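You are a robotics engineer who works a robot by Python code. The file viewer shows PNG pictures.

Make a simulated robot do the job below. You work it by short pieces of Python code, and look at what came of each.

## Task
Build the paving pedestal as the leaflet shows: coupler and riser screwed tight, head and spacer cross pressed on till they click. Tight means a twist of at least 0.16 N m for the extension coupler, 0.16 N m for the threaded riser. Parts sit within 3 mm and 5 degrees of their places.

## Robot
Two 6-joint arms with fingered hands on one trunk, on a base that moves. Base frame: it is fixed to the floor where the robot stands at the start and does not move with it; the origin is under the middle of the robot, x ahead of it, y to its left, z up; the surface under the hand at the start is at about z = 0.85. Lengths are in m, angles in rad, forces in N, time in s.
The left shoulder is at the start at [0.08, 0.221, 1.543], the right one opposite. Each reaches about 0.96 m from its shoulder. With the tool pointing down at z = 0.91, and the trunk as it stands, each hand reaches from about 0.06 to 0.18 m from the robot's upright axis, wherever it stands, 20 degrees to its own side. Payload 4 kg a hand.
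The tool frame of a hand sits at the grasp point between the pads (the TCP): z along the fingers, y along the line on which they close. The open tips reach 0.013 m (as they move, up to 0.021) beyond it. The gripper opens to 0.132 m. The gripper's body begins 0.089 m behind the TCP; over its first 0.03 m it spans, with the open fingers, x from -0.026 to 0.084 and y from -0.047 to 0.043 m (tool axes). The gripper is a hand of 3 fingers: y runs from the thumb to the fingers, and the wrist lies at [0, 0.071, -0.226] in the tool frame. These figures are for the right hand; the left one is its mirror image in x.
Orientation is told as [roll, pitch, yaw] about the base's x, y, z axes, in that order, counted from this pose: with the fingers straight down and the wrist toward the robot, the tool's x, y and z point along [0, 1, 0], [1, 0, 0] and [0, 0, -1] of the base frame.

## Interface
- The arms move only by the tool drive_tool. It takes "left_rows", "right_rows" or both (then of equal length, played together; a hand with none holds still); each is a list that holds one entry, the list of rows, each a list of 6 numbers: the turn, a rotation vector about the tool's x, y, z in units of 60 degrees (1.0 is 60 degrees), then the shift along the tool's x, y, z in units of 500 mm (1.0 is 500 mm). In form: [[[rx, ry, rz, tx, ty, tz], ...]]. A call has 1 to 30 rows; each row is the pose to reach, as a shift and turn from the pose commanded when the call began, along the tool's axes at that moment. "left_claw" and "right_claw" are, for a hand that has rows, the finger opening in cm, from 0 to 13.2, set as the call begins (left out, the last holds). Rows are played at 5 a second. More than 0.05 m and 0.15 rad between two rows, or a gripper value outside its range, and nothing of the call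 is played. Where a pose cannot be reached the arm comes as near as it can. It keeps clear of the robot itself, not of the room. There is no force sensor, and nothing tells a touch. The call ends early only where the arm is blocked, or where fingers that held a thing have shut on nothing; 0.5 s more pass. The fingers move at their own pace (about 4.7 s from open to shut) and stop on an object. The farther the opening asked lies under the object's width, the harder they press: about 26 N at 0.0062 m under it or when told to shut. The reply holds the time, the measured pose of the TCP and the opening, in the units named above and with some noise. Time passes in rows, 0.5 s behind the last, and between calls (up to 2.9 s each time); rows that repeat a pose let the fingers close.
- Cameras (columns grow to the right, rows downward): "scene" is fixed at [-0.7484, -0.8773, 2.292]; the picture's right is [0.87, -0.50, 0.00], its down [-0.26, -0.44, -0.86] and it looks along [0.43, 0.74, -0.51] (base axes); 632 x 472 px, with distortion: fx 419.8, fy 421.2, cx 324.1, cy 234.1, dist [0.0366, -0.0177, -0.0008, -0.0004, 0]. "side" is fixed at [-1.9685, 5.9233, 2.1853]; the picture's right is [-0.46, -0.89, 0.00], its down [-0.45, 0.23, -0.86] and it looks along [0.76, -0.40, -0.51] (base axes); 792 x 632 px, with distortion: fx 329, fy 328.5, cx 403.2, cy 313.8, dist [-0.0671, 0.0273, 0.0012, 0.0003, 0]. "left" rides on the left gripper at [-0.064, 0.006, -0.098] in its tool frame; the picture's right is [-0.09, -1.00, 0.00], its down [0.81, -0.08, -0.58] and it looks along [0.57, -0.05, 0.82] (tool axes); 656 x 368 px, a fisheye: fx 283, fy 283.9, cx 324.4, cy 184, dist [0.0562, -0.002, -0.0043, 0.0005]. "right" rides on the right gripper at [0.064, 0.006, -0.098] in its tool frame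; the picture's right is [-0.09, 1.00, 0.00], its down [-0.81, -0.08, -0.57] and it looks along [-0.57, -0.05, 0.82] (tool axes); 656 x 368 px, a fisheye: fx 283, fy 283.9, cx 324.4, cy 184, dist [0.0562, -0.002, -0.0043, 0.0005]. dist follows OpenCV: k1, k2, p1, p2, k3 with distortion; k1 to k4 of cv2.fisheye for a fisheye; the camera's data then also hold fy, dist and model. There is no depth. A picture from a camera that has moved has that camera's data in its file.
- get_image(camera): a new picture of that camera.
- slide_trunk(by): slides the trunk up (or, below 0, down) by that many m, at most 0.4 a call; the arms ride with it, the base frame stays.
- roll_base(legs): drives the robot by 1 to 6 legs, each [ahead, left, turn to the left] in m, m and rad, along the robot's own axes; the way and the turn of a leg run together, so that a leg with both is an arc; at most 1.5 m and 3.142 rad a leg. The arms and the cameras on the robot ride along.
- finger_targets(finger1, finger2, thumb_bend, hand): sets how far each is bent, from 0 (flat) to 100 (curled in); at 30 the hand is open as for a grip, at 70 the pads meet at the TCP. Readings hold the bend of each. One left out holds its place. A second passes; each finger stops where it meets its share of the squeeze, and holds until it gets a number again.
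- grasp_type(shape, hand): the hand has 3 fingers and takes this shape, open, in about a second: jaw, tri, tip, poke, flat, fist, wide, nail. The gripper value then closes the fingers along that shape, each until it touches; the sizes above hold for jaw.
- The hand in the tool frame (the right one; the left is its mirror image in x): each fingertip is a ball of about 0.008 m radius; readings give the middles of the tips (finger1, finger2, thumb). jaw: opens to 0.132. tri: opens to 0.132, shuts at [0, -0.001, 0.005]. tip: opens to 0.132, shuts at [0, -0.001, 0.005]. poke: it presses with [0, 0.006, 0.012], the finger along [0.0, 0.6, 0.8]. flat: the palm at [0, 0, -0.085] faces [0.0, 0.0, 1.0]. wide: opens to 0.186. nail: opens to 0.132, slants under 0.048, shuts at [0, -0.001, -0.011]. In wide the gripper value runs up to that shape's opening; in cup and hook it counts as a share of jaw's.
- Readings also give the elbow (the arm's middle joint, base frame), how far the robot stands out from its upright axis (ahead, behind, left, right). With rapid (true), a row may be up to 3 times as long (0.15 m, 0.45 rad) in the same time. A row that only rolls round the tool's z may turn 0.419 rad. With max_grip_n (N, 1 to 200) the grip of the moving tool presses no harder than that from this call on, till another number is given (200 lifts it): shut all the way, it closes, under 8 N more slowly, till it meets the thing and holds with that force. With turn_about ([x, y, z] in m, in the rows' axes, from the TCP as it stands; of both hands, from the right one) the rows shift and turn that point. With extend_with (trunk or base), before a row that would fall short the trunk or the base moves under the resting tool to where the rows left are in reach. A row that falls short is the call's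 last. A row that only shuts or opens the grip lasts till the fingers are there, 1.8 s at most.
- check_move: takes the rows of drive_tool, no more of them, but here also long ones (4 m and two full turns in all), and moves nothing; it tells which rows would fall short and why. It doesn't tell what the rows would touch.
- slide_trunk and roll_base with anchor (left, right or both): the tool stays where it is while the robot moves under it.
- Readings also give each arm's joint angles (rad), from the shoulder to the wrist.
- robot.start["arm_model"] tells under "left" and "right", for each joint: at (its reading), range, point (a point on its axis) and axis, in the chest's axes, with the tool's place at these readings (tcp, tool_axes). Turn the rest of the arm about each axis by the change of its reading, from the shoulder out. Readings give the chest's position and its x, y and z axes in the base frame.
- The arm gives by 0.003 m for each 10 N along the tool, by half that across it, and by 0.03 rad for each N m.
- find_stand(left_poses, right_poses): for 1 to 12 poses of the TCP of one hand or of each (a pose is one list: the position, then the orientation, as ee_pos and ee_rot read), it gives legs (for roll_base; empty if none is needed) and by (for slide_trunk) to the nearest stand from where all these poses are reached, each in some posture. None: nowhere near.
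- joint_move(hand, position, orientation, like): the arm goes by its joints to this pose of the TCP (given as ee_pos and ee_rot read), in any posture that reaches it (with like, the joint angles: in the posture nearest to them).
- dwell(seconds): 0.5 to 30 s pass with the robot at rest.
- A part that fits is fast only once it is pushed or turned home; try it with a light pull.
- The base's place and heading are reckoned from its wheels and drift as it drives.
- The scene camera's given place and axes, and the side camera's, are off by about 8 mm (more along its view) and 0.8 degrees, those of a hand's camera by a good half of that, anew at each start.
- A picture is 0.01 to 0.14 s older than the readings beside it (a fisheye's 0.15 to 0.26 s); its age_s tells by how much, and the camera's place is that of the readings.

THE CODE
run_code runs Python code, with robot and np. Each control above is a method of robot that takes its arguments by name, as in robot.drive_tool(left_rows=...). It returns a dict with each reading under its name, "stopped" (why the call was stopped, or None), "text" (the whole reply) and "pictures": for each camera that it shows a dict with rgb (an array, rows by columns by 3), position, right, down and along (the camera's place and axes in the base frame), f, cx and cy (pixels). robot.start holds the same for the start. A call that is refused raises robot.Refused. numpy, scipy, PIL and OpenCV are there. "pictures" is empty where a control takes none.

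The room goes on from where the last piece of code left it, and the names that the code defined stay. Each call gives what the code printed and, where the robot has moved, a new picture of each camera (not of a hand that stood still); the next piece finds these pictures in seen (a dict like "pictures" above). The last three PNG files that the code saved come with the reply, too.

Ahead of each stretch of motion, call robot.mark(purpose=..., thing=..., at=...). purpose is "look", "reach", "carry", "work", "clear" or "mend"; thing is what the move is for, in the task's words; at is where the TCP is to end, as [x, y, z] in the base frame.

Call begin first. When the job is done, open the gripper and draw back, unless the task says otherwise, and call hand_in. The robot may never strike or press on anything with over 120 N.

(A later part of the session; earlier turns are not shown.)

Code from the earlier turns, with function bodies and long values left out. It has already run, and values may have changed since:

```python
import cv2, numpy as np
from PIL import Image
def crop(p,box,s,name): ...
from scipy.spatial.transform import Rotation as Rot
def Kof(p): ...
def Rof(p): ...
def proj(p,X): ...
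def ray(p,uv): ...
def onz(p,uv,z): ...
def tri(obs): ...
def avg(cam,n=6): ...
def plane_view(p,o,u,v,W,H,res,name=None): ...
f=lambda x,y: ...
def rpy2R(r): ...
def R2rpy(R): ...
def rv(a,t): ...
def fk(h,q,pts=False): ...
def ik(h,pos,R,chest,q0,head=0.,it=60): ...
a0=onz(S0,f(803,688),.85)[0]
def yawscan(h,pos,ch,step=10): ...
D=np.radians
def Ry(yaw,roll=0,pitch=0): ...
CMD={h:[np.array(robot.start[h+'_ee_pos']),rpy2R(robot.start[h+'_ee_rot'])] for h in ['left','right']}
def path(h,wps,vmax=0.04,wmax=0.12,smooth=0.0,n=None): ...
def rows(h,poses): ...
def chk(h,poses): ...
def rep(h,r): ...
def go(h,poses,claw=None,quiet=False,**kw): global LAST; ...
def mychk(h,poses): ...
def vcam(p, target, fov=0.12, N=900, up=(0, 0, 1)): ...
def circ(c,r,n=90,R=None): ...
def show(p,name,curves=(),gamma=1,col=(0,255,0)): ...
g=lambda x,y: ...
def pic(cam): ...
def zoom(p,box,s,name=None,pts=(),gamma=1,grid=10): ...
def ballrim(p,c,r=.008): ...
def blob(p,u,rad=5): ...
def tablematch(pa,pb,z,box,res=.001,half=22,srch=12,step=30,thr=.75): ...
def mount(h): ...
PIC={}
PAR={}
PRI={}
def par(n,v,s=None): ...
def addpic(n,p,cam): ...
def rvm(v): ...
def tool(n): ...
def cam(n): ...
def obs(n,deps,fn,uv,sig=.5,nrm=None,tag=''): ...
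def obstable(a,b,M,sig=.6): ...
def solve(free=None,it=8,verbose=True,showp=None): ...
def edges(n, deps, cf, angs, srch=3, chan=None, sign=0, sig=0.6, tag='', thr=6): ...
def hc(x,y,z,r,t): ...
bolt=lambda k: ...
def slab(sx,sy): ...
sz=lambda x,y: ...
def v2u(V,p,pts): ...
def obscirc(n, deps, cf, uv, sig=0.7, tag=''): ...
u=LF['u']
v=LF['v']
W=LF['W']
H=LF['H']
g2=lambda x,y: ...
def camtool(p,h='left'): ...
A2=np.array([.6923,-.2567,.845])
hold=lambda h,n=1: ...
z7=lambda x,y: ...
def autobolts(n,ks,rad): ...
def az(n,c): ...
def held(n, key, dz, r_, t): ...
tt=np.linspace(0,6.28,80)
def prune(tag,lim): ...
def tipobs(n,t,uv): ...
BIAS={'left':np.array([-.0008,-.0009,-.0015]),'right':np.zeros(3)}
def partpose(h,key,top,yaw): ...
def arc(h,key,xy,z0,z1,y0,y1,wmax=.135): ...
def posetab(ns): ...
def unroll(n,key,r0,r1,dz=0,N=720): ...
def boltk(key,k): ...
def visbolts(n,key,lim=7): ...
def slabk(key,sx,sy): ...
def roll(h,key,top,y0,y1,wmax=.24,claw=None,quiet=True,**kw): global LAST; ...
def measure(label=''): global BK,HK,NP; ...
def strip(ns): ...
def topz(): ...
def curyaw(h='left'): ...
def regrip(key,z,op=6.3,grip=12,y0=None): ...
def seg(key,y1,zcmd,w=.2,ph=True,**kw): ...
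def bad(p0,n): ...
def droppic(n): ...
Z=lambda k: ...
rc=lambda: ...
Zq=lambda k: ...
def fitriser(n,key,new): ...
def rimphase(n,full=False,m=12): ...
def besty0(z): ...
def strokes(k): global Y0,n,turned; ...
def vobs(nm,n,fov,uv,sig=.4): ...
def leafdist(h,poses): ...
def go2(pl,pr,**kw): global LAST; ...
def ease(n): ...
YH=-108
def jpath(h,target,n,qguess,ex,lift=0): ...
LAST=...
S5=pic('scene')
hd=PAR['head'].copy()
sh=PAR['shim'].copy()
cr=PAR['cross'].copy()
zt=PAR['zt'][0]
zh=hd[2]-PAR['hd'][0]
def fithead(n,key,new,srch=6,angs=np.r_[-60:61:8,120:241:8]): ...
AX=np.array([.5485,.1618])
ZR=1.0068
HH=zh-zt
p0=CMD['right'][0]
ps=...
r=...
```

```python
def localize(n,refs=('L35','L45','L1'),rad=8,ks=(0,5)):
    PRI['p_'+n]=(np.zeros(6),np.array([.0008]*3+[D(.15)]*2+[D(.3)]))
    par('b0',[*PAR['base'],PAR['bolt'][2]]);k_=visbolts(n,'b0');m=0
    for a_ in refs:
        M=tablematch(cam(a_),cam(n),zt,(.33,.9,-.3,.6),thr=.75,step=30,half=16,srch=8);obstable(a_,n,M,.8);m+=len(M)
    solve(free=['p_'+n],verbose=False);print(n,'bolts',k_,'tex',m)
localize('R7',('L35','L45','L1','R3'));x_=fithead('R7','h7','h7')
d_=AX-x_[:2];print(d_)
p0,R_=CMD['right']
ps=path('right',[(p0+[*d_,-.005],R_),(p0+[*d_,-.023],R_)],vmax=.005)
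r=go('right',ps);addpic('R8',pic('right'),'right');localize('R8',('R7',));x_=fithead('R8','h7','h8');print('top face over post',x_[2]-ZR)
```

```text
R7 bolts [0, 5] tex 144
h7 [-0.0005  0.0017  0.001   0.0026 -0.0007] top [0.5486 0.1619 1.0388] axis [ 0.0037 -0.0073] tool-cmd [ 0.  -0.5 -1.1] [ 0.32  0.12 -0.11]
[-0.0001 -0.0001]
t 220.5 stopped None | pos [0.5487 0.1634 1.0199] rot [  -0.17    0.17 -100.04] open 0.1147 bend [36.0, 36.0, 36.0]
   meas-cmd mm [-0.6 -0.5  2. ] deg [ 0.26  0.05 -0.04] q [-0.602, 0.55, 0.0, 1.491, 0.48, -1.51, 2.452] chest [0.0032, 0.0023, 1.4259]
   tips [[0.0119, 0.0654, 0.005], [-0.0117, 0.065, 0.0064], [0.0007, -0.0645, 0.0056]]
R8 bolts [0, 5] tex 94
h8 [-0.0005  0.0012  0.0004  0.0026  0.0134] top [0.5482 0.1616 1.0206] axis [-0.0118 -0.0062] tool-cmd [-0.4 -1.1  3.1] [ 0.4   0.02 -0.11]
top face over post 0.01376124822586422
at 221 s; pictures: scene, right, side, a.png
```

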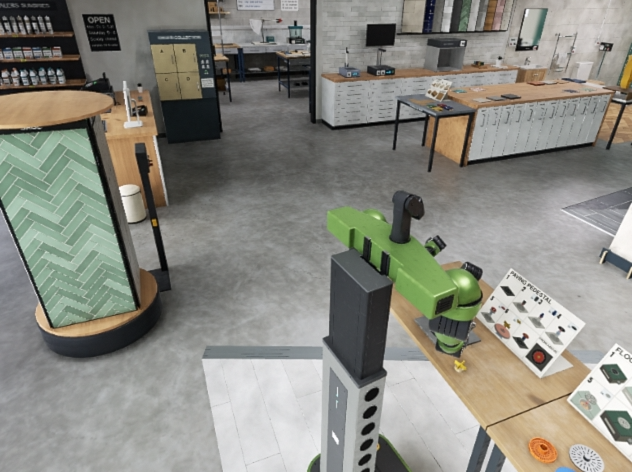

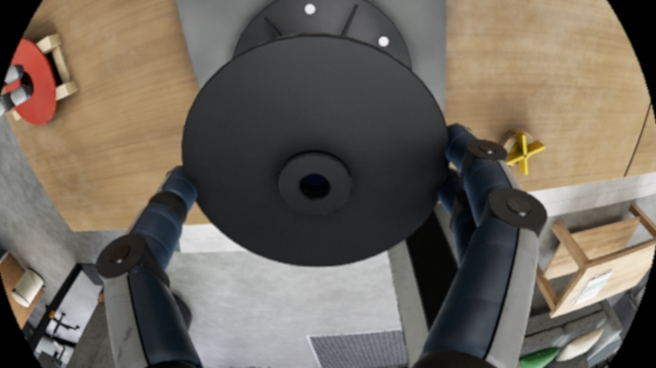

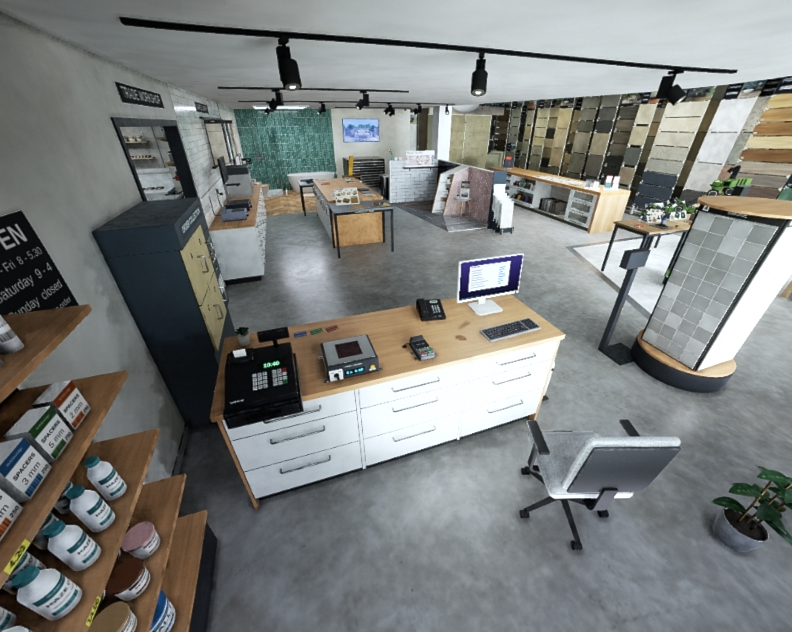

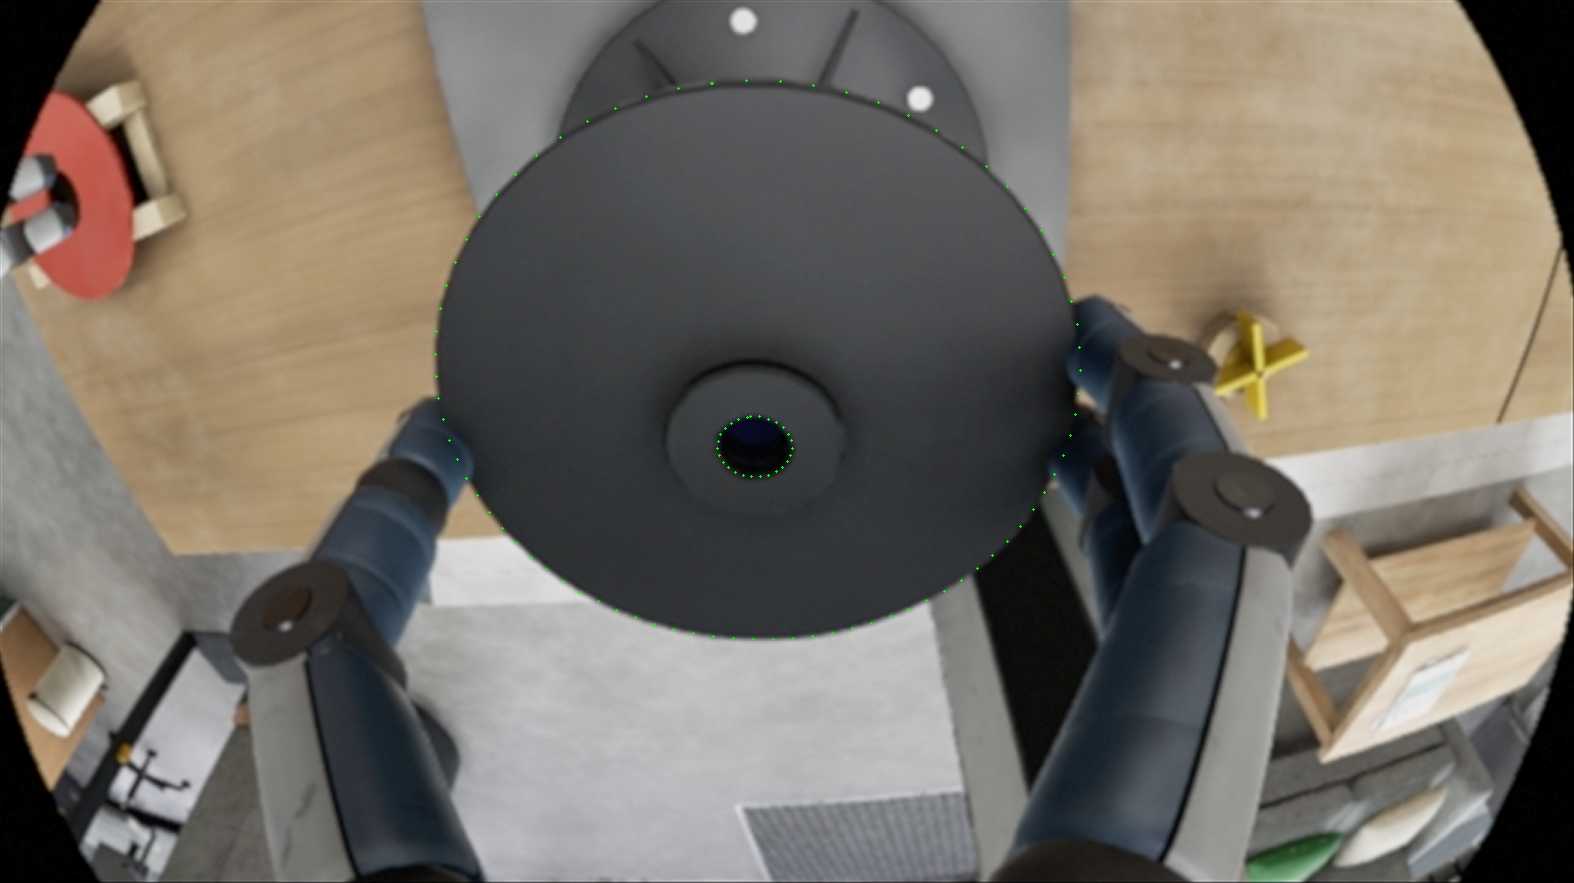

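```python
robot.mark(purpose='work',thing='head',at=[float(AX[0]),float(AX[1]),1.012])
p0,R_=CMD['right']
ps=path('right',[(p0+[0,0,-.008],R_)],vmax=.003)
r=go('right',ps,max_grip_n=200);addpic('R9',pic('right'),'right');localize('R9',('R8',));x_=fithead('R9','h8','h9');print('top face over post',x_[2]-ZR)
```

```text
t 222.1 stopped None | pos [0.55   0.1626 1.0164] rot [   0.      0.23 -100.27] open 0.1109 bend [36.0, 36.0, 38.0]
   meas-cmd mm [ 0.7 -1.3  6.5] deg [ 0.28 -0.13 -0.27] q [-0.602, 0.548, 0.0, 1.48, 0.478, -1.497, 2.447] chest [0.003, 0.0017, 1.4268]
   tips [[0.0118, 0.0662, 0.0046], [-0.0116, 0.0651, 0.005], [0.0, -0.0636, 0.0034]]
R9 bolts [0, 5] tex 95
h9 [-0.0005  0.0015 -0.0012  0.0039 -0.0095] top [0.5484 0.1619 1.0174] axis [ 0.0065 -0.011 ] tool-cmd [-0.1 -0.6  6.2] [ 0.37 -0.21 -0.13]
top face over post 0.010574944627178784
at 222 s; pictures: scene, right, side, a.png
```

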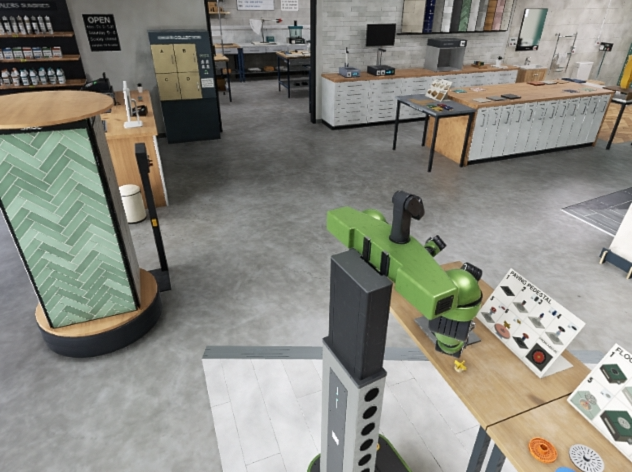

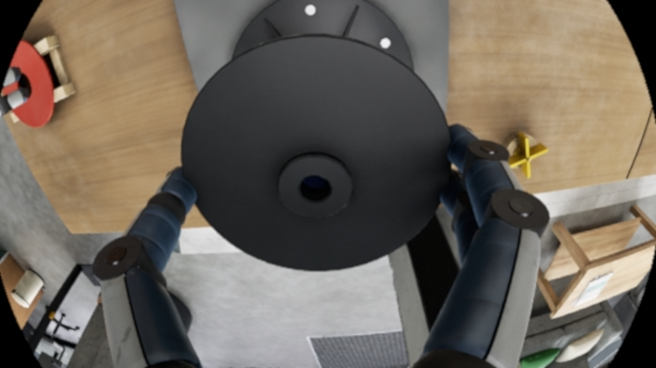

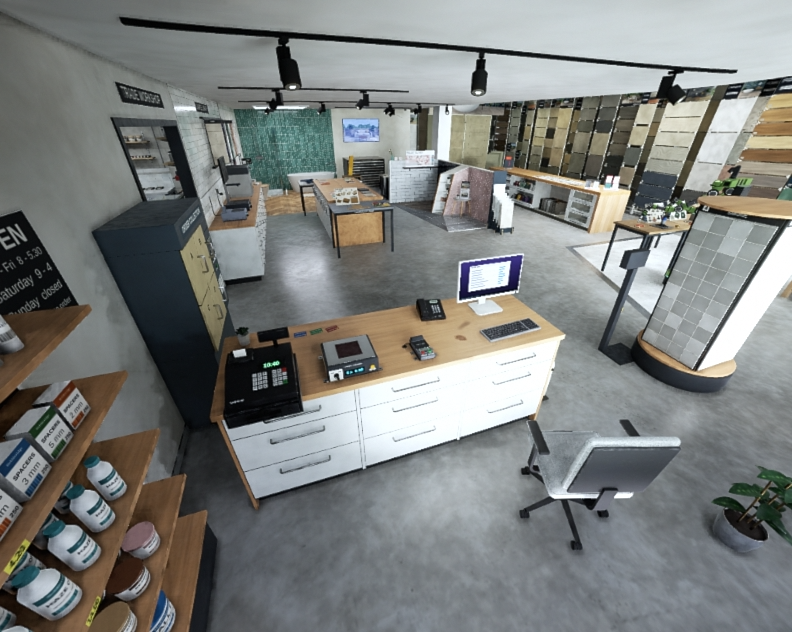

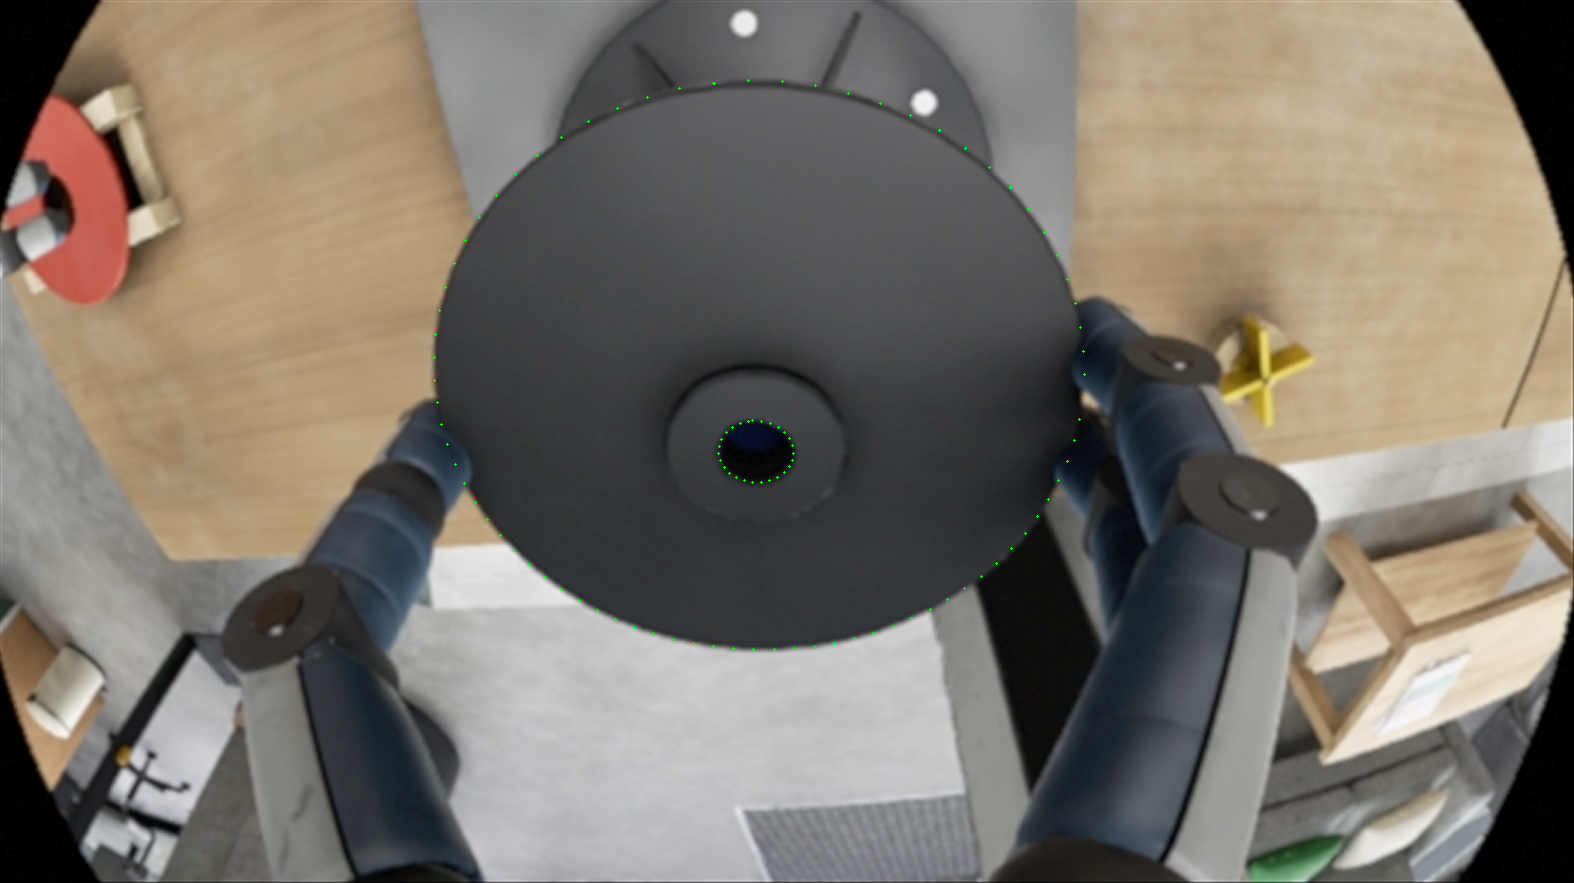

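```python
p0,R_=CMD['right']
ps=path('right',[(p0+[0,0,-.005],R_)],vmax=.003)
r=go('right',ps);addpic('R10',pic('right'),'right');localize('R10',('R9',));x_=fithead('R10','h9','h10',srch=8);print('top face over post',x_[2]-ZR)
```

```text
t 222.9 stopped None | pos [0.5501 0.1626 1.011 ] rot [  -0.06    0.17 -100.04] open 0.1108 bend [36.0, 36.0, 38.0]
   meas-cmd mm [ 0.8 -1.3  6.1] deg [ 0.24 -0.06 -0.04] q [-0.604, 0.543, 0.0, 1.475, 0.478, -1.491, 2.442] chest [0.0033, 0.0018, 1.4268]
   tips [[0.0118, 0.0662, 0.0046], [-0.0116, 0.0651, 0.005], [0.0, -0.0636, 0.0034]]
R10 bolts [0, 5] tex 94
h10 [-0.0005  0.0015 -0.0015  0.0003 -0.0033] top [0.5485 0.1619 1.0136] axis [ 0.0019 -0.006 ] tool-cmd [-0.1 -0.6  7.2] [ 0.35 -0.16 -0.12]
top face over post 0.006815917593031351
at 223 s; pictures: scene, right, side, a.png
```

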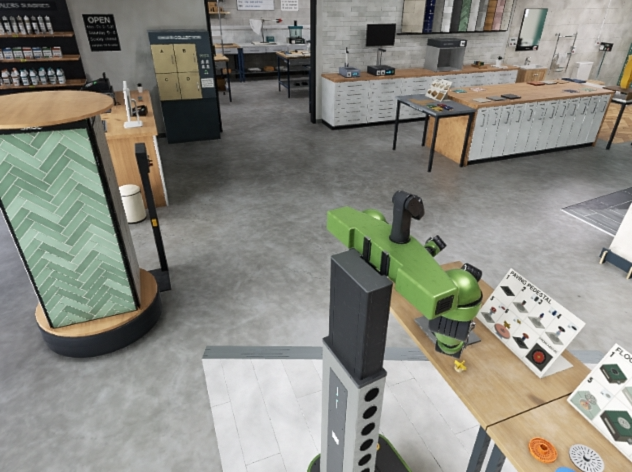

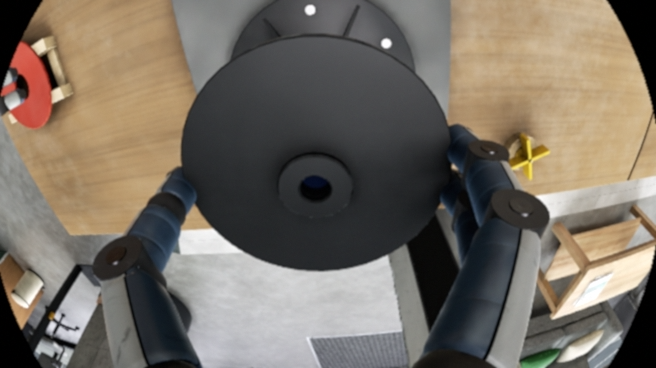

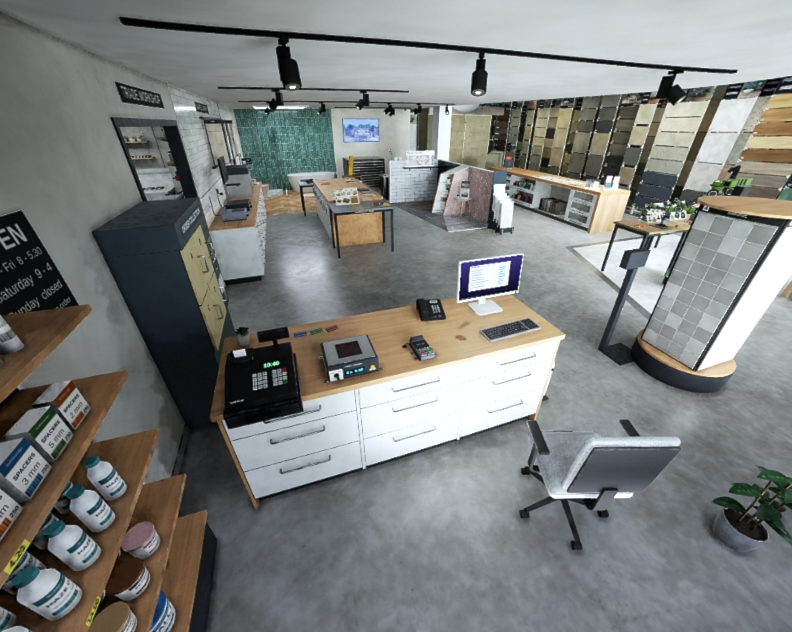

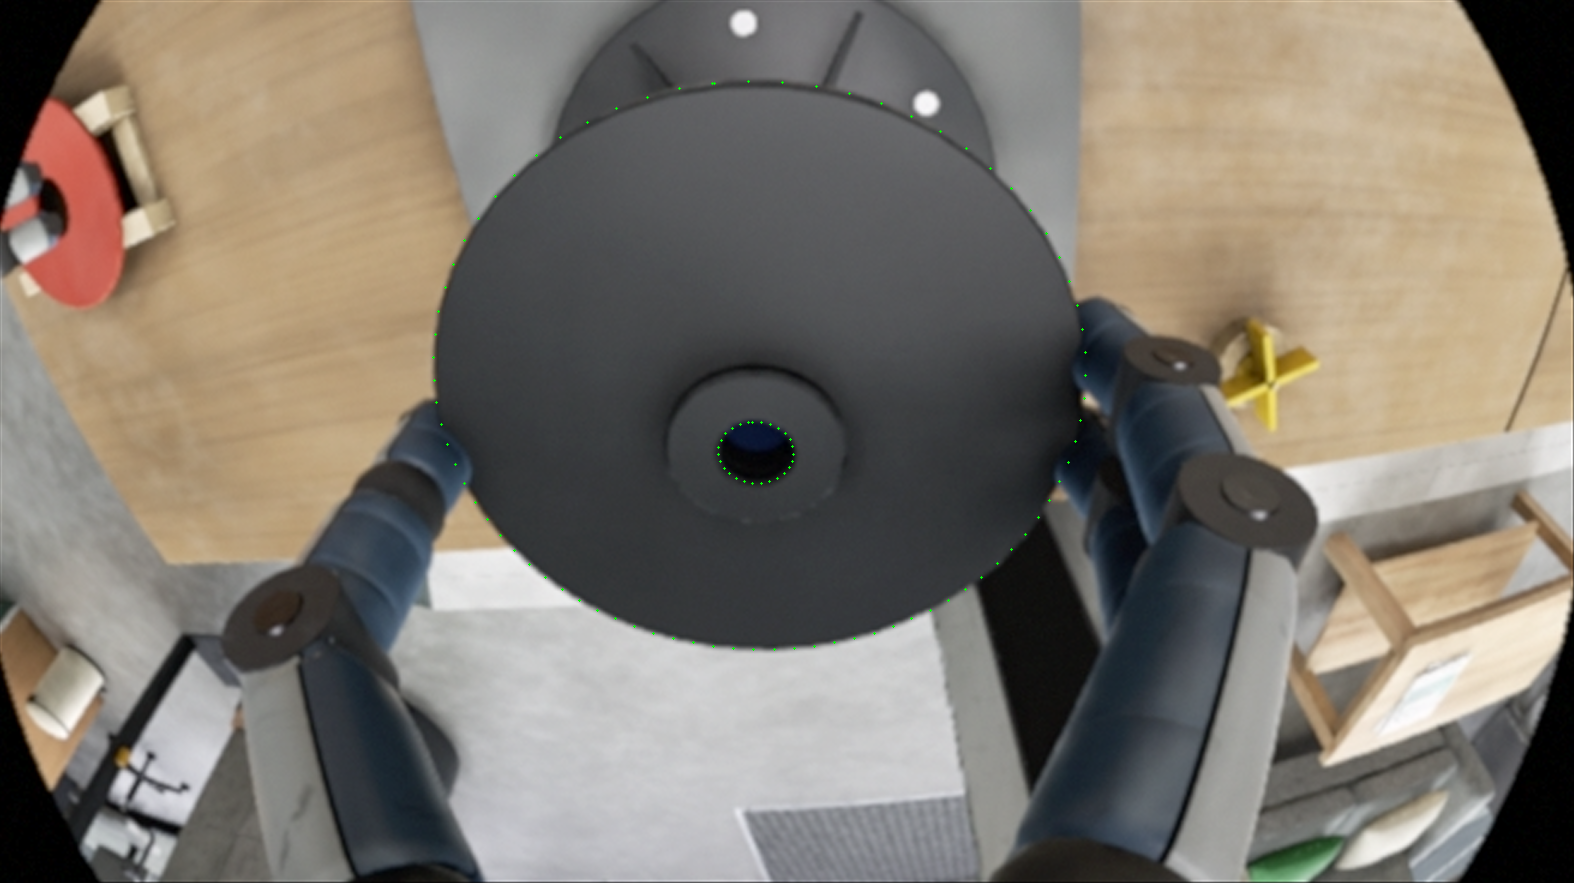

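```python
p0,R_=CMD['right']
ps=path('right',[(p0+[0,0,-.0045],R_)],vmax=.003)
r=go('right',ps);addpic('R11',pic('right'),'right');localize('R11',('R10',));x_=fithead('R11','h10','h11',srch=8);print('top face over post',x_[2]-ZR)
```

```text
t 223.9 stopped None | pos [0.5515 0.1642 1.0108] rot [   0.06    0.29 -100.04] open 0.1097 bend [36.0, 35.0, 38.0]
   meas-cmd mm [ 2.2  0.3 10.4] deg [ 0.33 -0.19 -0.04] q [-0.604, 0.543, 0.0, 1.466, 0.478, -1.48, 2.436] chest [0.0027, 0.0017, 1.4268]
   tips [[0.0118, 0.0662, 0.0046], [-0.0116, 0.0651, 0.005], [0.0, -0.0636, 0.0034]]
R11 bolts [0, 5] tex 95
h11 [-0.0006  0.0017 -0.0028 -0.0083 -0.0065] top [0.5487 0.1621 1.0135] axis [0.0053 0.0011] tool-cmd [ 0.4 -0.2 10.4] [ 0.39 -0.23 -0.1 ]
top face over post 0.006740533828109463
at 224 s; pictures: scene, side, a.png
```

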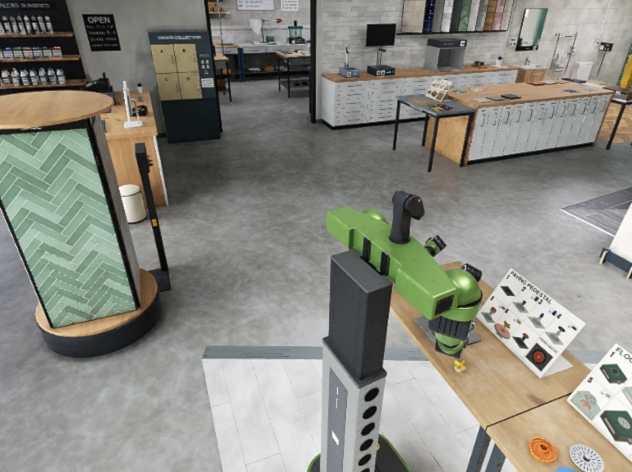

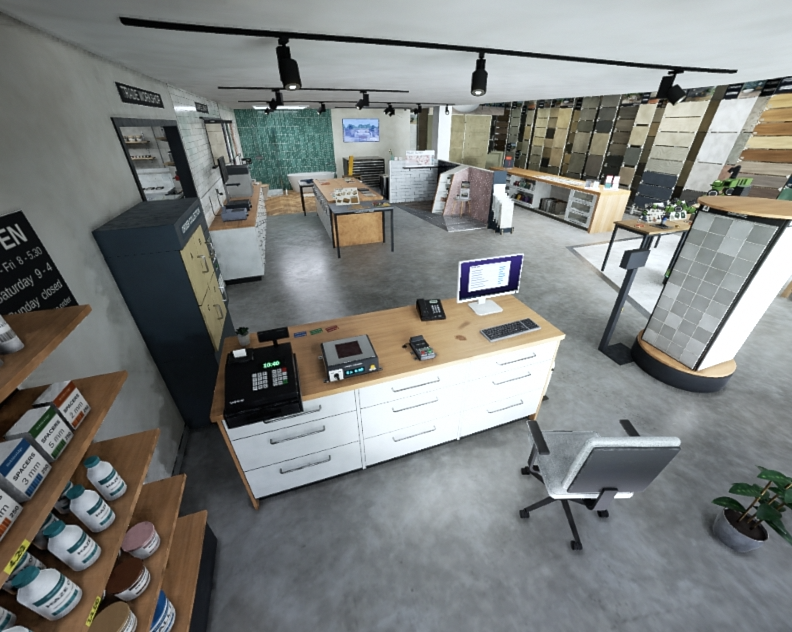

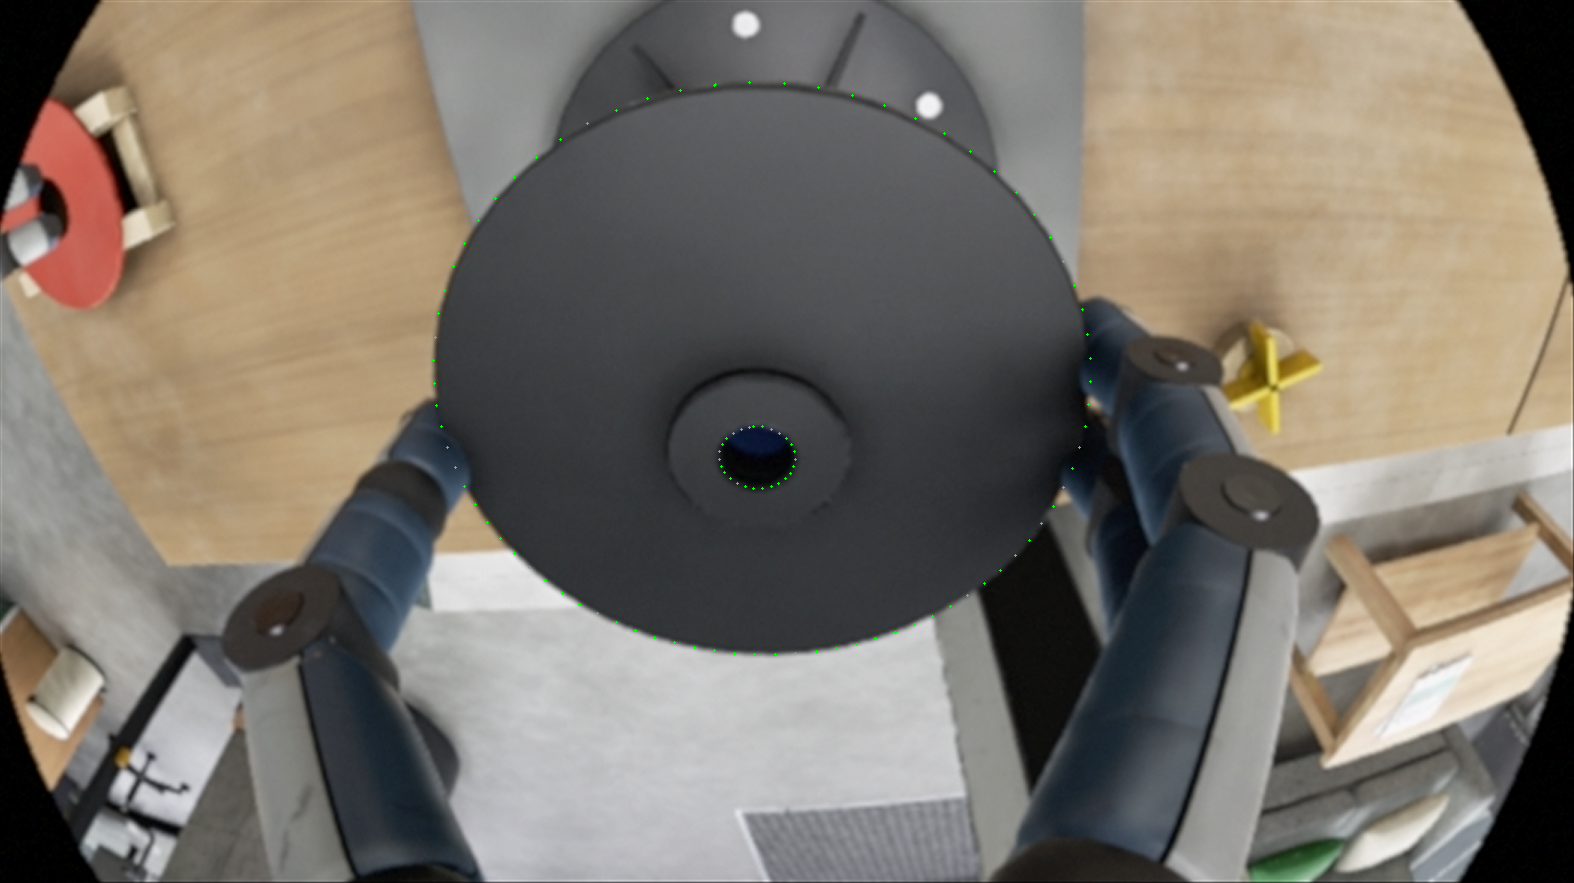

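```python
p0,R_=CMD['right']
ps=path('right',[(p0+[0,0,.0155],R_)],vmax=.005)
r=go('right',ps);addpic('R12',pic('right'),'right');localize('R12',('R10',));x_=fithead('R12','h11','h12',srch=8);print('top face over post',x_[2]-ZR)
```

```text
t 225.1 stopped None | pos [0.5499 0.1627 1.0133] rot [  -0.23   -0.23 -100.04] open 0.1102 bend [36.0, 36.0, 38.0]
   meas-cmd mm [ 0.6 -1.2 -2.6] deg [-0.13  0.18 -0.04] q [-0.604, 0.543, 0.0, 1.48, 0.476, -1.497, 2.445] chest [0.0068, 0.003, 1.4254]
   tips [[0.0118, 0.0662, 0.0046], [-0.0116, 0.0651, 0.005], [0.0, -0.0636, 0.0034]]
R12 bolts [0, 5] tex 94
h12 [-0.001   0.0018 -0.0028 -0.0024  0.0016] top [0.5485 0.1621 1.0138] axis [0.0012 0.0021] tool-cmd [ 0.6 -0.2 -4.9] [ 0.09  0.05 -0.07]
top face over post 0.007016634702649016
at 225 s; pictures: scene, side, a.png
```

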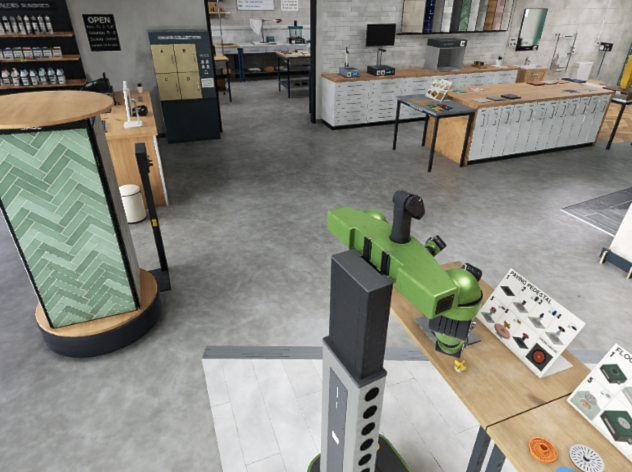

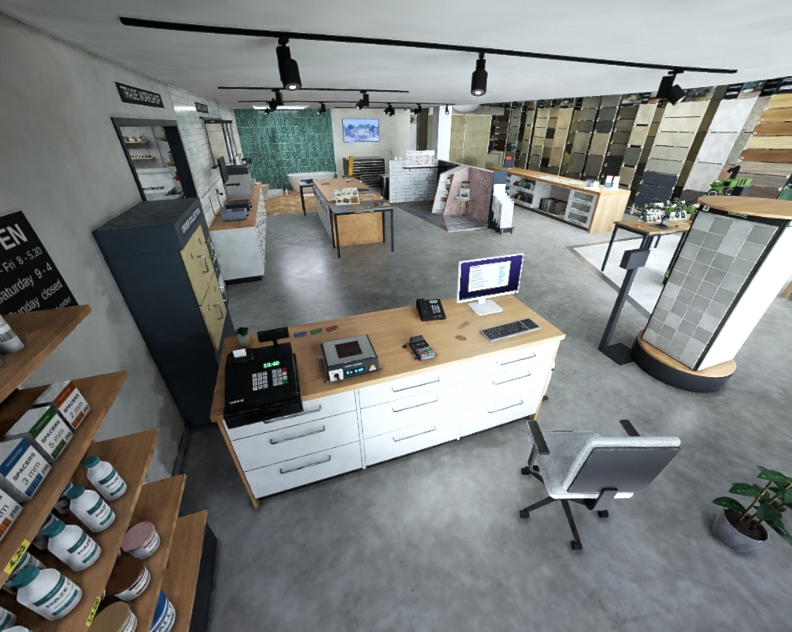

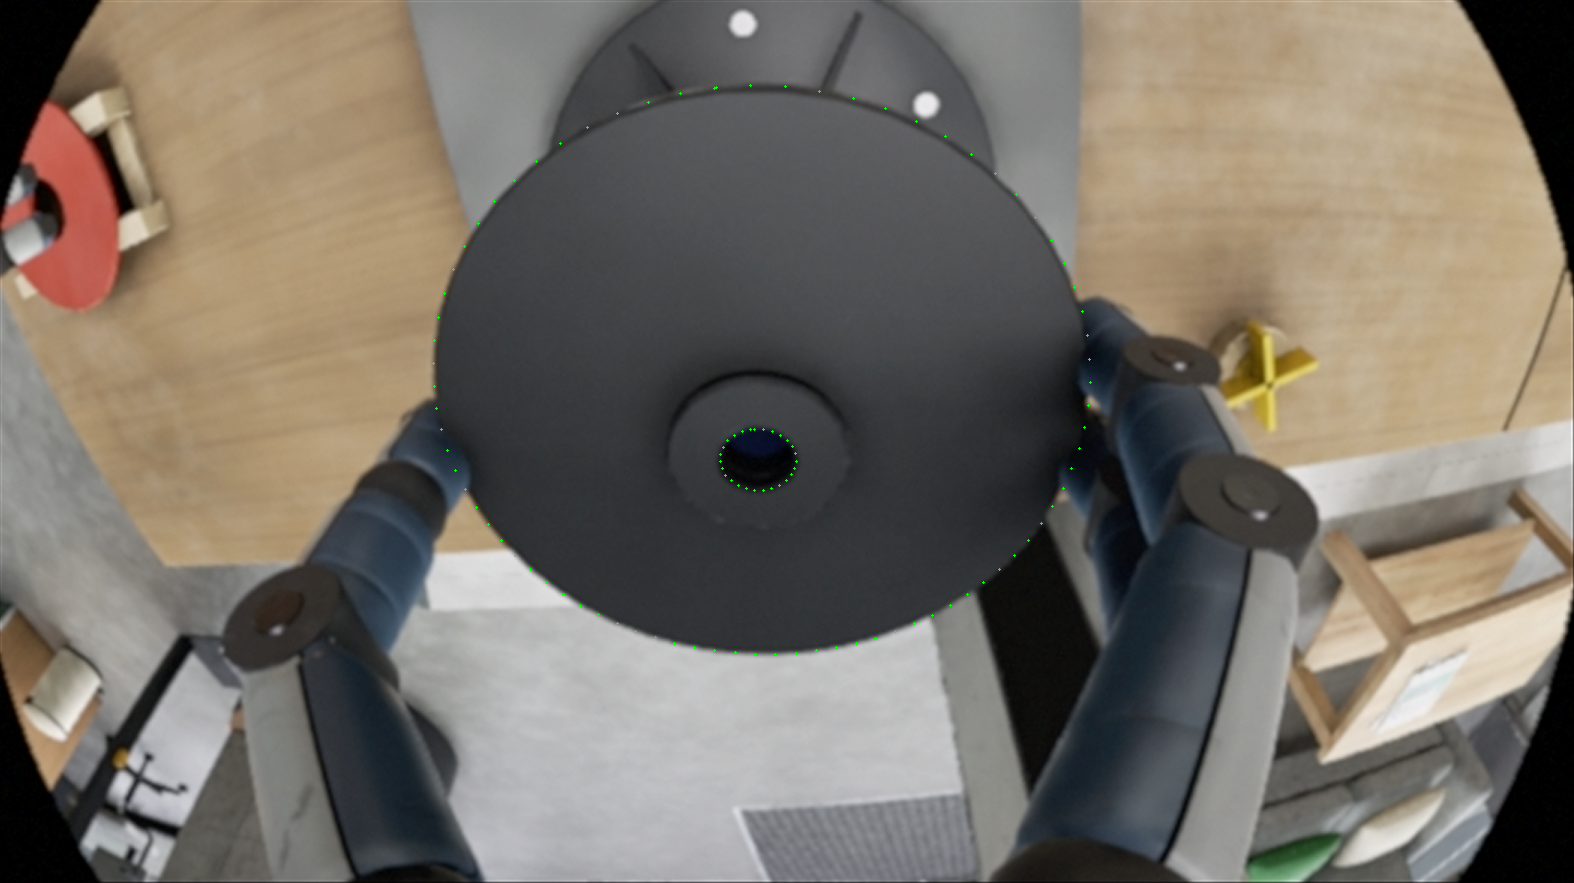

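```python
ZH=1.0137;AX=np.array([.5485,.162])
Image.fromarray(np.hstack([plane_view(cam(n),[cr[0]+.04,cr[1]+.04,cr[2]],[0,-1,0],[-1,0,0],.08,.08,.00016) for n in ['R1','R3','R10']])).save('a.png')
def crosswire(c,ang,L=.028,Hh=.014,th=.002,R=np.eye(3)):
    o=[];s=np.linspace(0,1,25)[:,None]
    for k in range(4):
        e=np.array([np.cos(ang+k*np.pi/2),np.sin(ang+k*np.pi/2),0]);f_=np.array([-e[1],e[0],0]);dn=np.array([0,0,-Hh])
        for sg in(1,-1): o+=[f_*th*sg+e*(th+s*(L-th)),f_*th*sg+e*(th+s*(L-th))+dn,f_*th*sg+e*L+s[::2]*dn]
    return c+np.concatenate(o)@R.T
Image.fromarray(np.hstack([show(vcam(cam(n),cr-[0,0,.008],.075,600),None,[crosswire(cr,D(11)),circ([*cr[:2],zt],.0225),circ([*cr[:2],zt+.012],.0225)],col=(255,0,0)) for n in ['R4','R5','L3']])).save('b.png')
plane_view(cam('R1'),A2+u*(.262)+v*(.15),-u,-v,.05,.04,0.00005,'c.png');
```

```text
at 225 s; pictures: a.png, b.png, c.png
```

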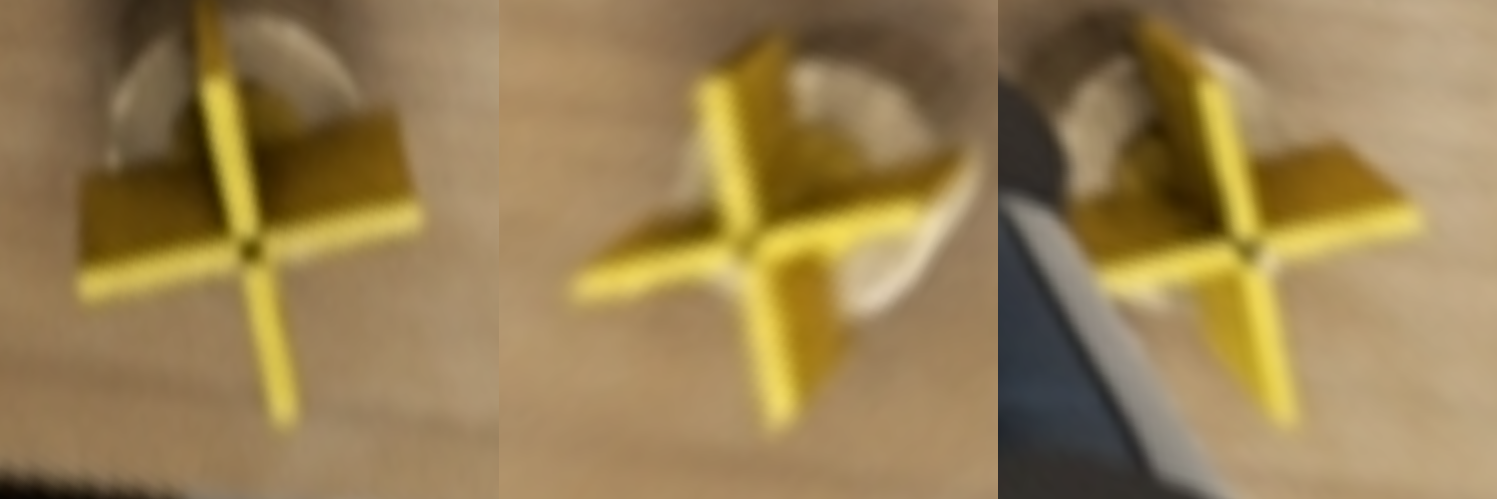

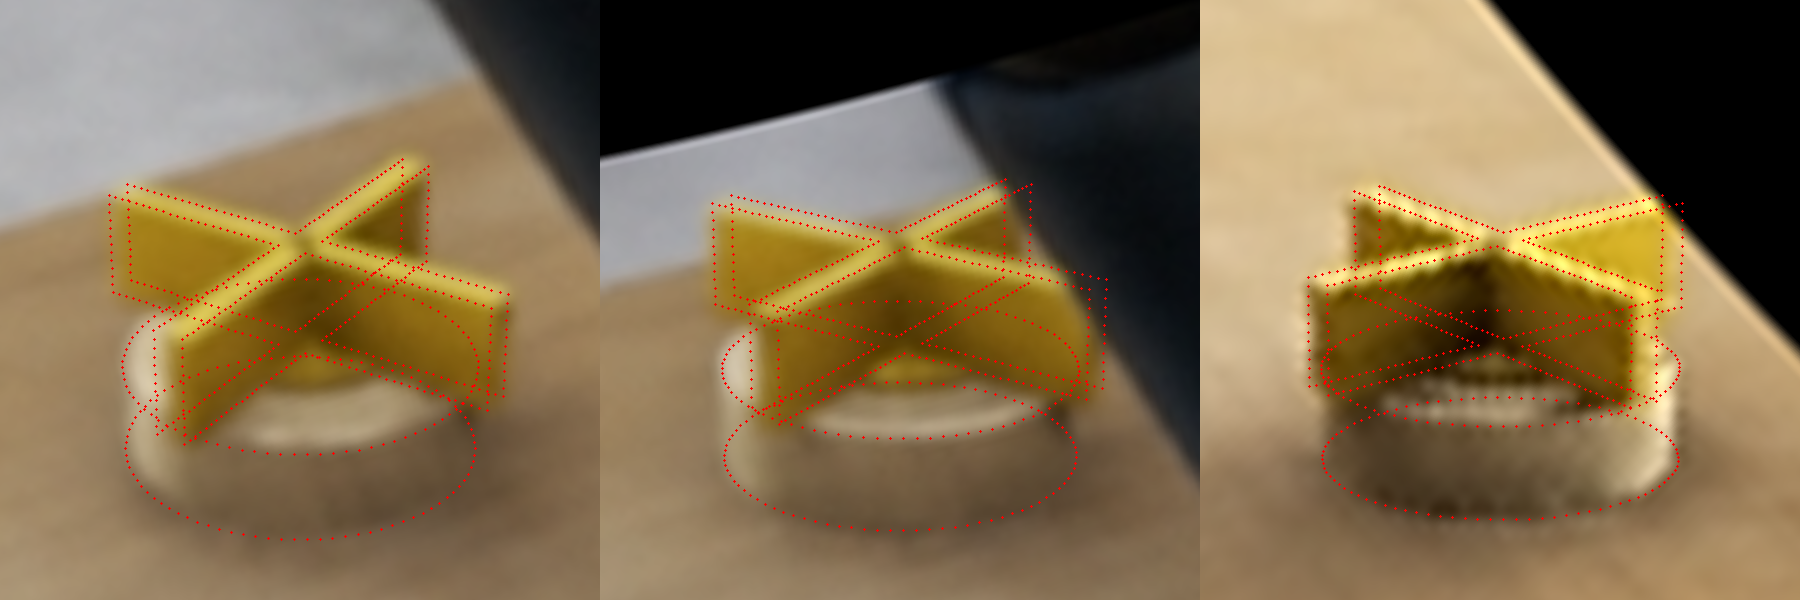

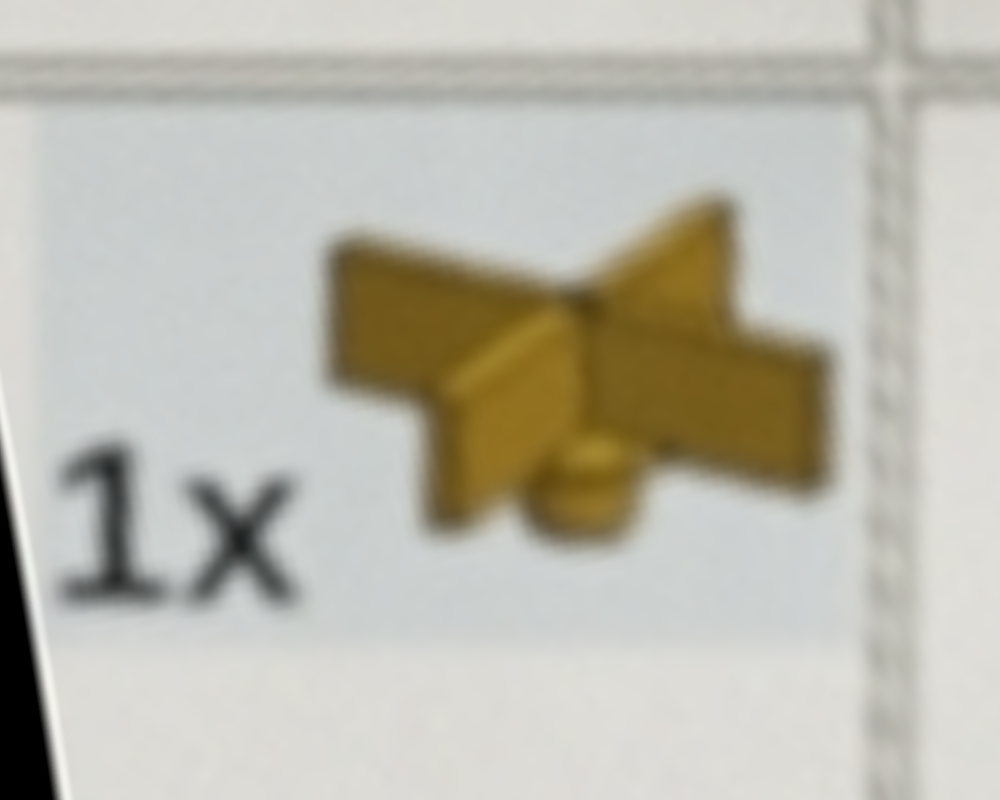

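```python
YC=-123.2
par('gx',[0,-.0045,-.0015,0,0])  # centre of the cross's top in the hand
par('gs',[-.0003,.0017,.0034,0,0]) # centre of the shim's top face in the hand
BIAS['left']=np.array([-.0011,-.0008,-.0005])
robot.mark(purpose='clear',thing='head',at=[float(AX[0]),float(AX[1]),1.05])
go('right',hold('right'),claw=13.2)
p0,R_=CMD['right']
pr=path('right',[(p0+[0,0,.042],R_),([.47,.0,1.05],Ry(-118)),partpose('right','gx',[*cr[:2],.99],YC),partpose('right','gx',[*cr[:2],.92],YC)],vmax=.028,smooth=.6)
pl=path('left',[partpose('left','gs',[*sh[:2],sh[2]+.03],-97.6),partpose('left','gs',sh,-97.6)],n=len(pr))
t_=robot.check_move(left_rows=rows('left',pl),right_rows=rows('right',pr))['text'];print(t_)
tips=np.array(LAST['right_fingertips'])
def discdist(X): return np.hypot(np.clip(np.hypot(X[:,0]-AX[0],X[:,1]-AX[1])-.06,0,None),np.clip(np.abs(X[:,2]-1.013)-.006,0,None)).min()-.008
print([round(float(discdist(p+np.r_[tips,tips+[0,0,-.04],tips+[0,0,-.08]]@R.T)),3) for p,R in pr])
addpic('L52',pic('left'),'left');zoom(PIC['L52'],(0,0,656,368),2.4,'a.png',proj(cam('L52'),np.r_[circ(sh,PAR['sd'][0]),circ(sh,PAR['sd'][1],30)]));
```

```text
t 226.4 stopped None | pos [0.5487 0.1635 1.0158] rot [  -0.11   -0.34 -100.04] open 0.1305 bend [30.0, 30.0, 31.0]
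   meas-cmd mm [-0.6 -0.4 -0.1] deg [-0.26  0.09 -0.04] q [-0.604, 0.546, 0.0, 1.484, 0.473, -1.504, 2.449] chest [0.0053, 0.0026, 1.4273]
   tips [[0.0123, 0.074, 0.0055], [-0.013, 0.0737, 0.0048], [0.0003, -0.0752, 0.0037]]
every row is in reach
left fingertips at the last pose, as now bent (base frame): [[0.664, 0.437, 0.87], [0.688, 0.434, 0.87], [0.696, 0.583, 0.871]]
right fingertips at the last pose, as now bent (base frame): [[0.397, -0.116, 0.913], [0.377, -0.103, 0.913], [0.468, 0.016, 0.914]]
[0.005, 0.006, 0.016, 0.024, 0.025, 0.024, 0.023, 0.022, 0.021, 0.029, 0.043, 0.058, 0.075, 0.091, 0.097, 0.098, 0.098, 0.099, 0.099]
at 226 s; pictures: scene, right, side, a.png
```

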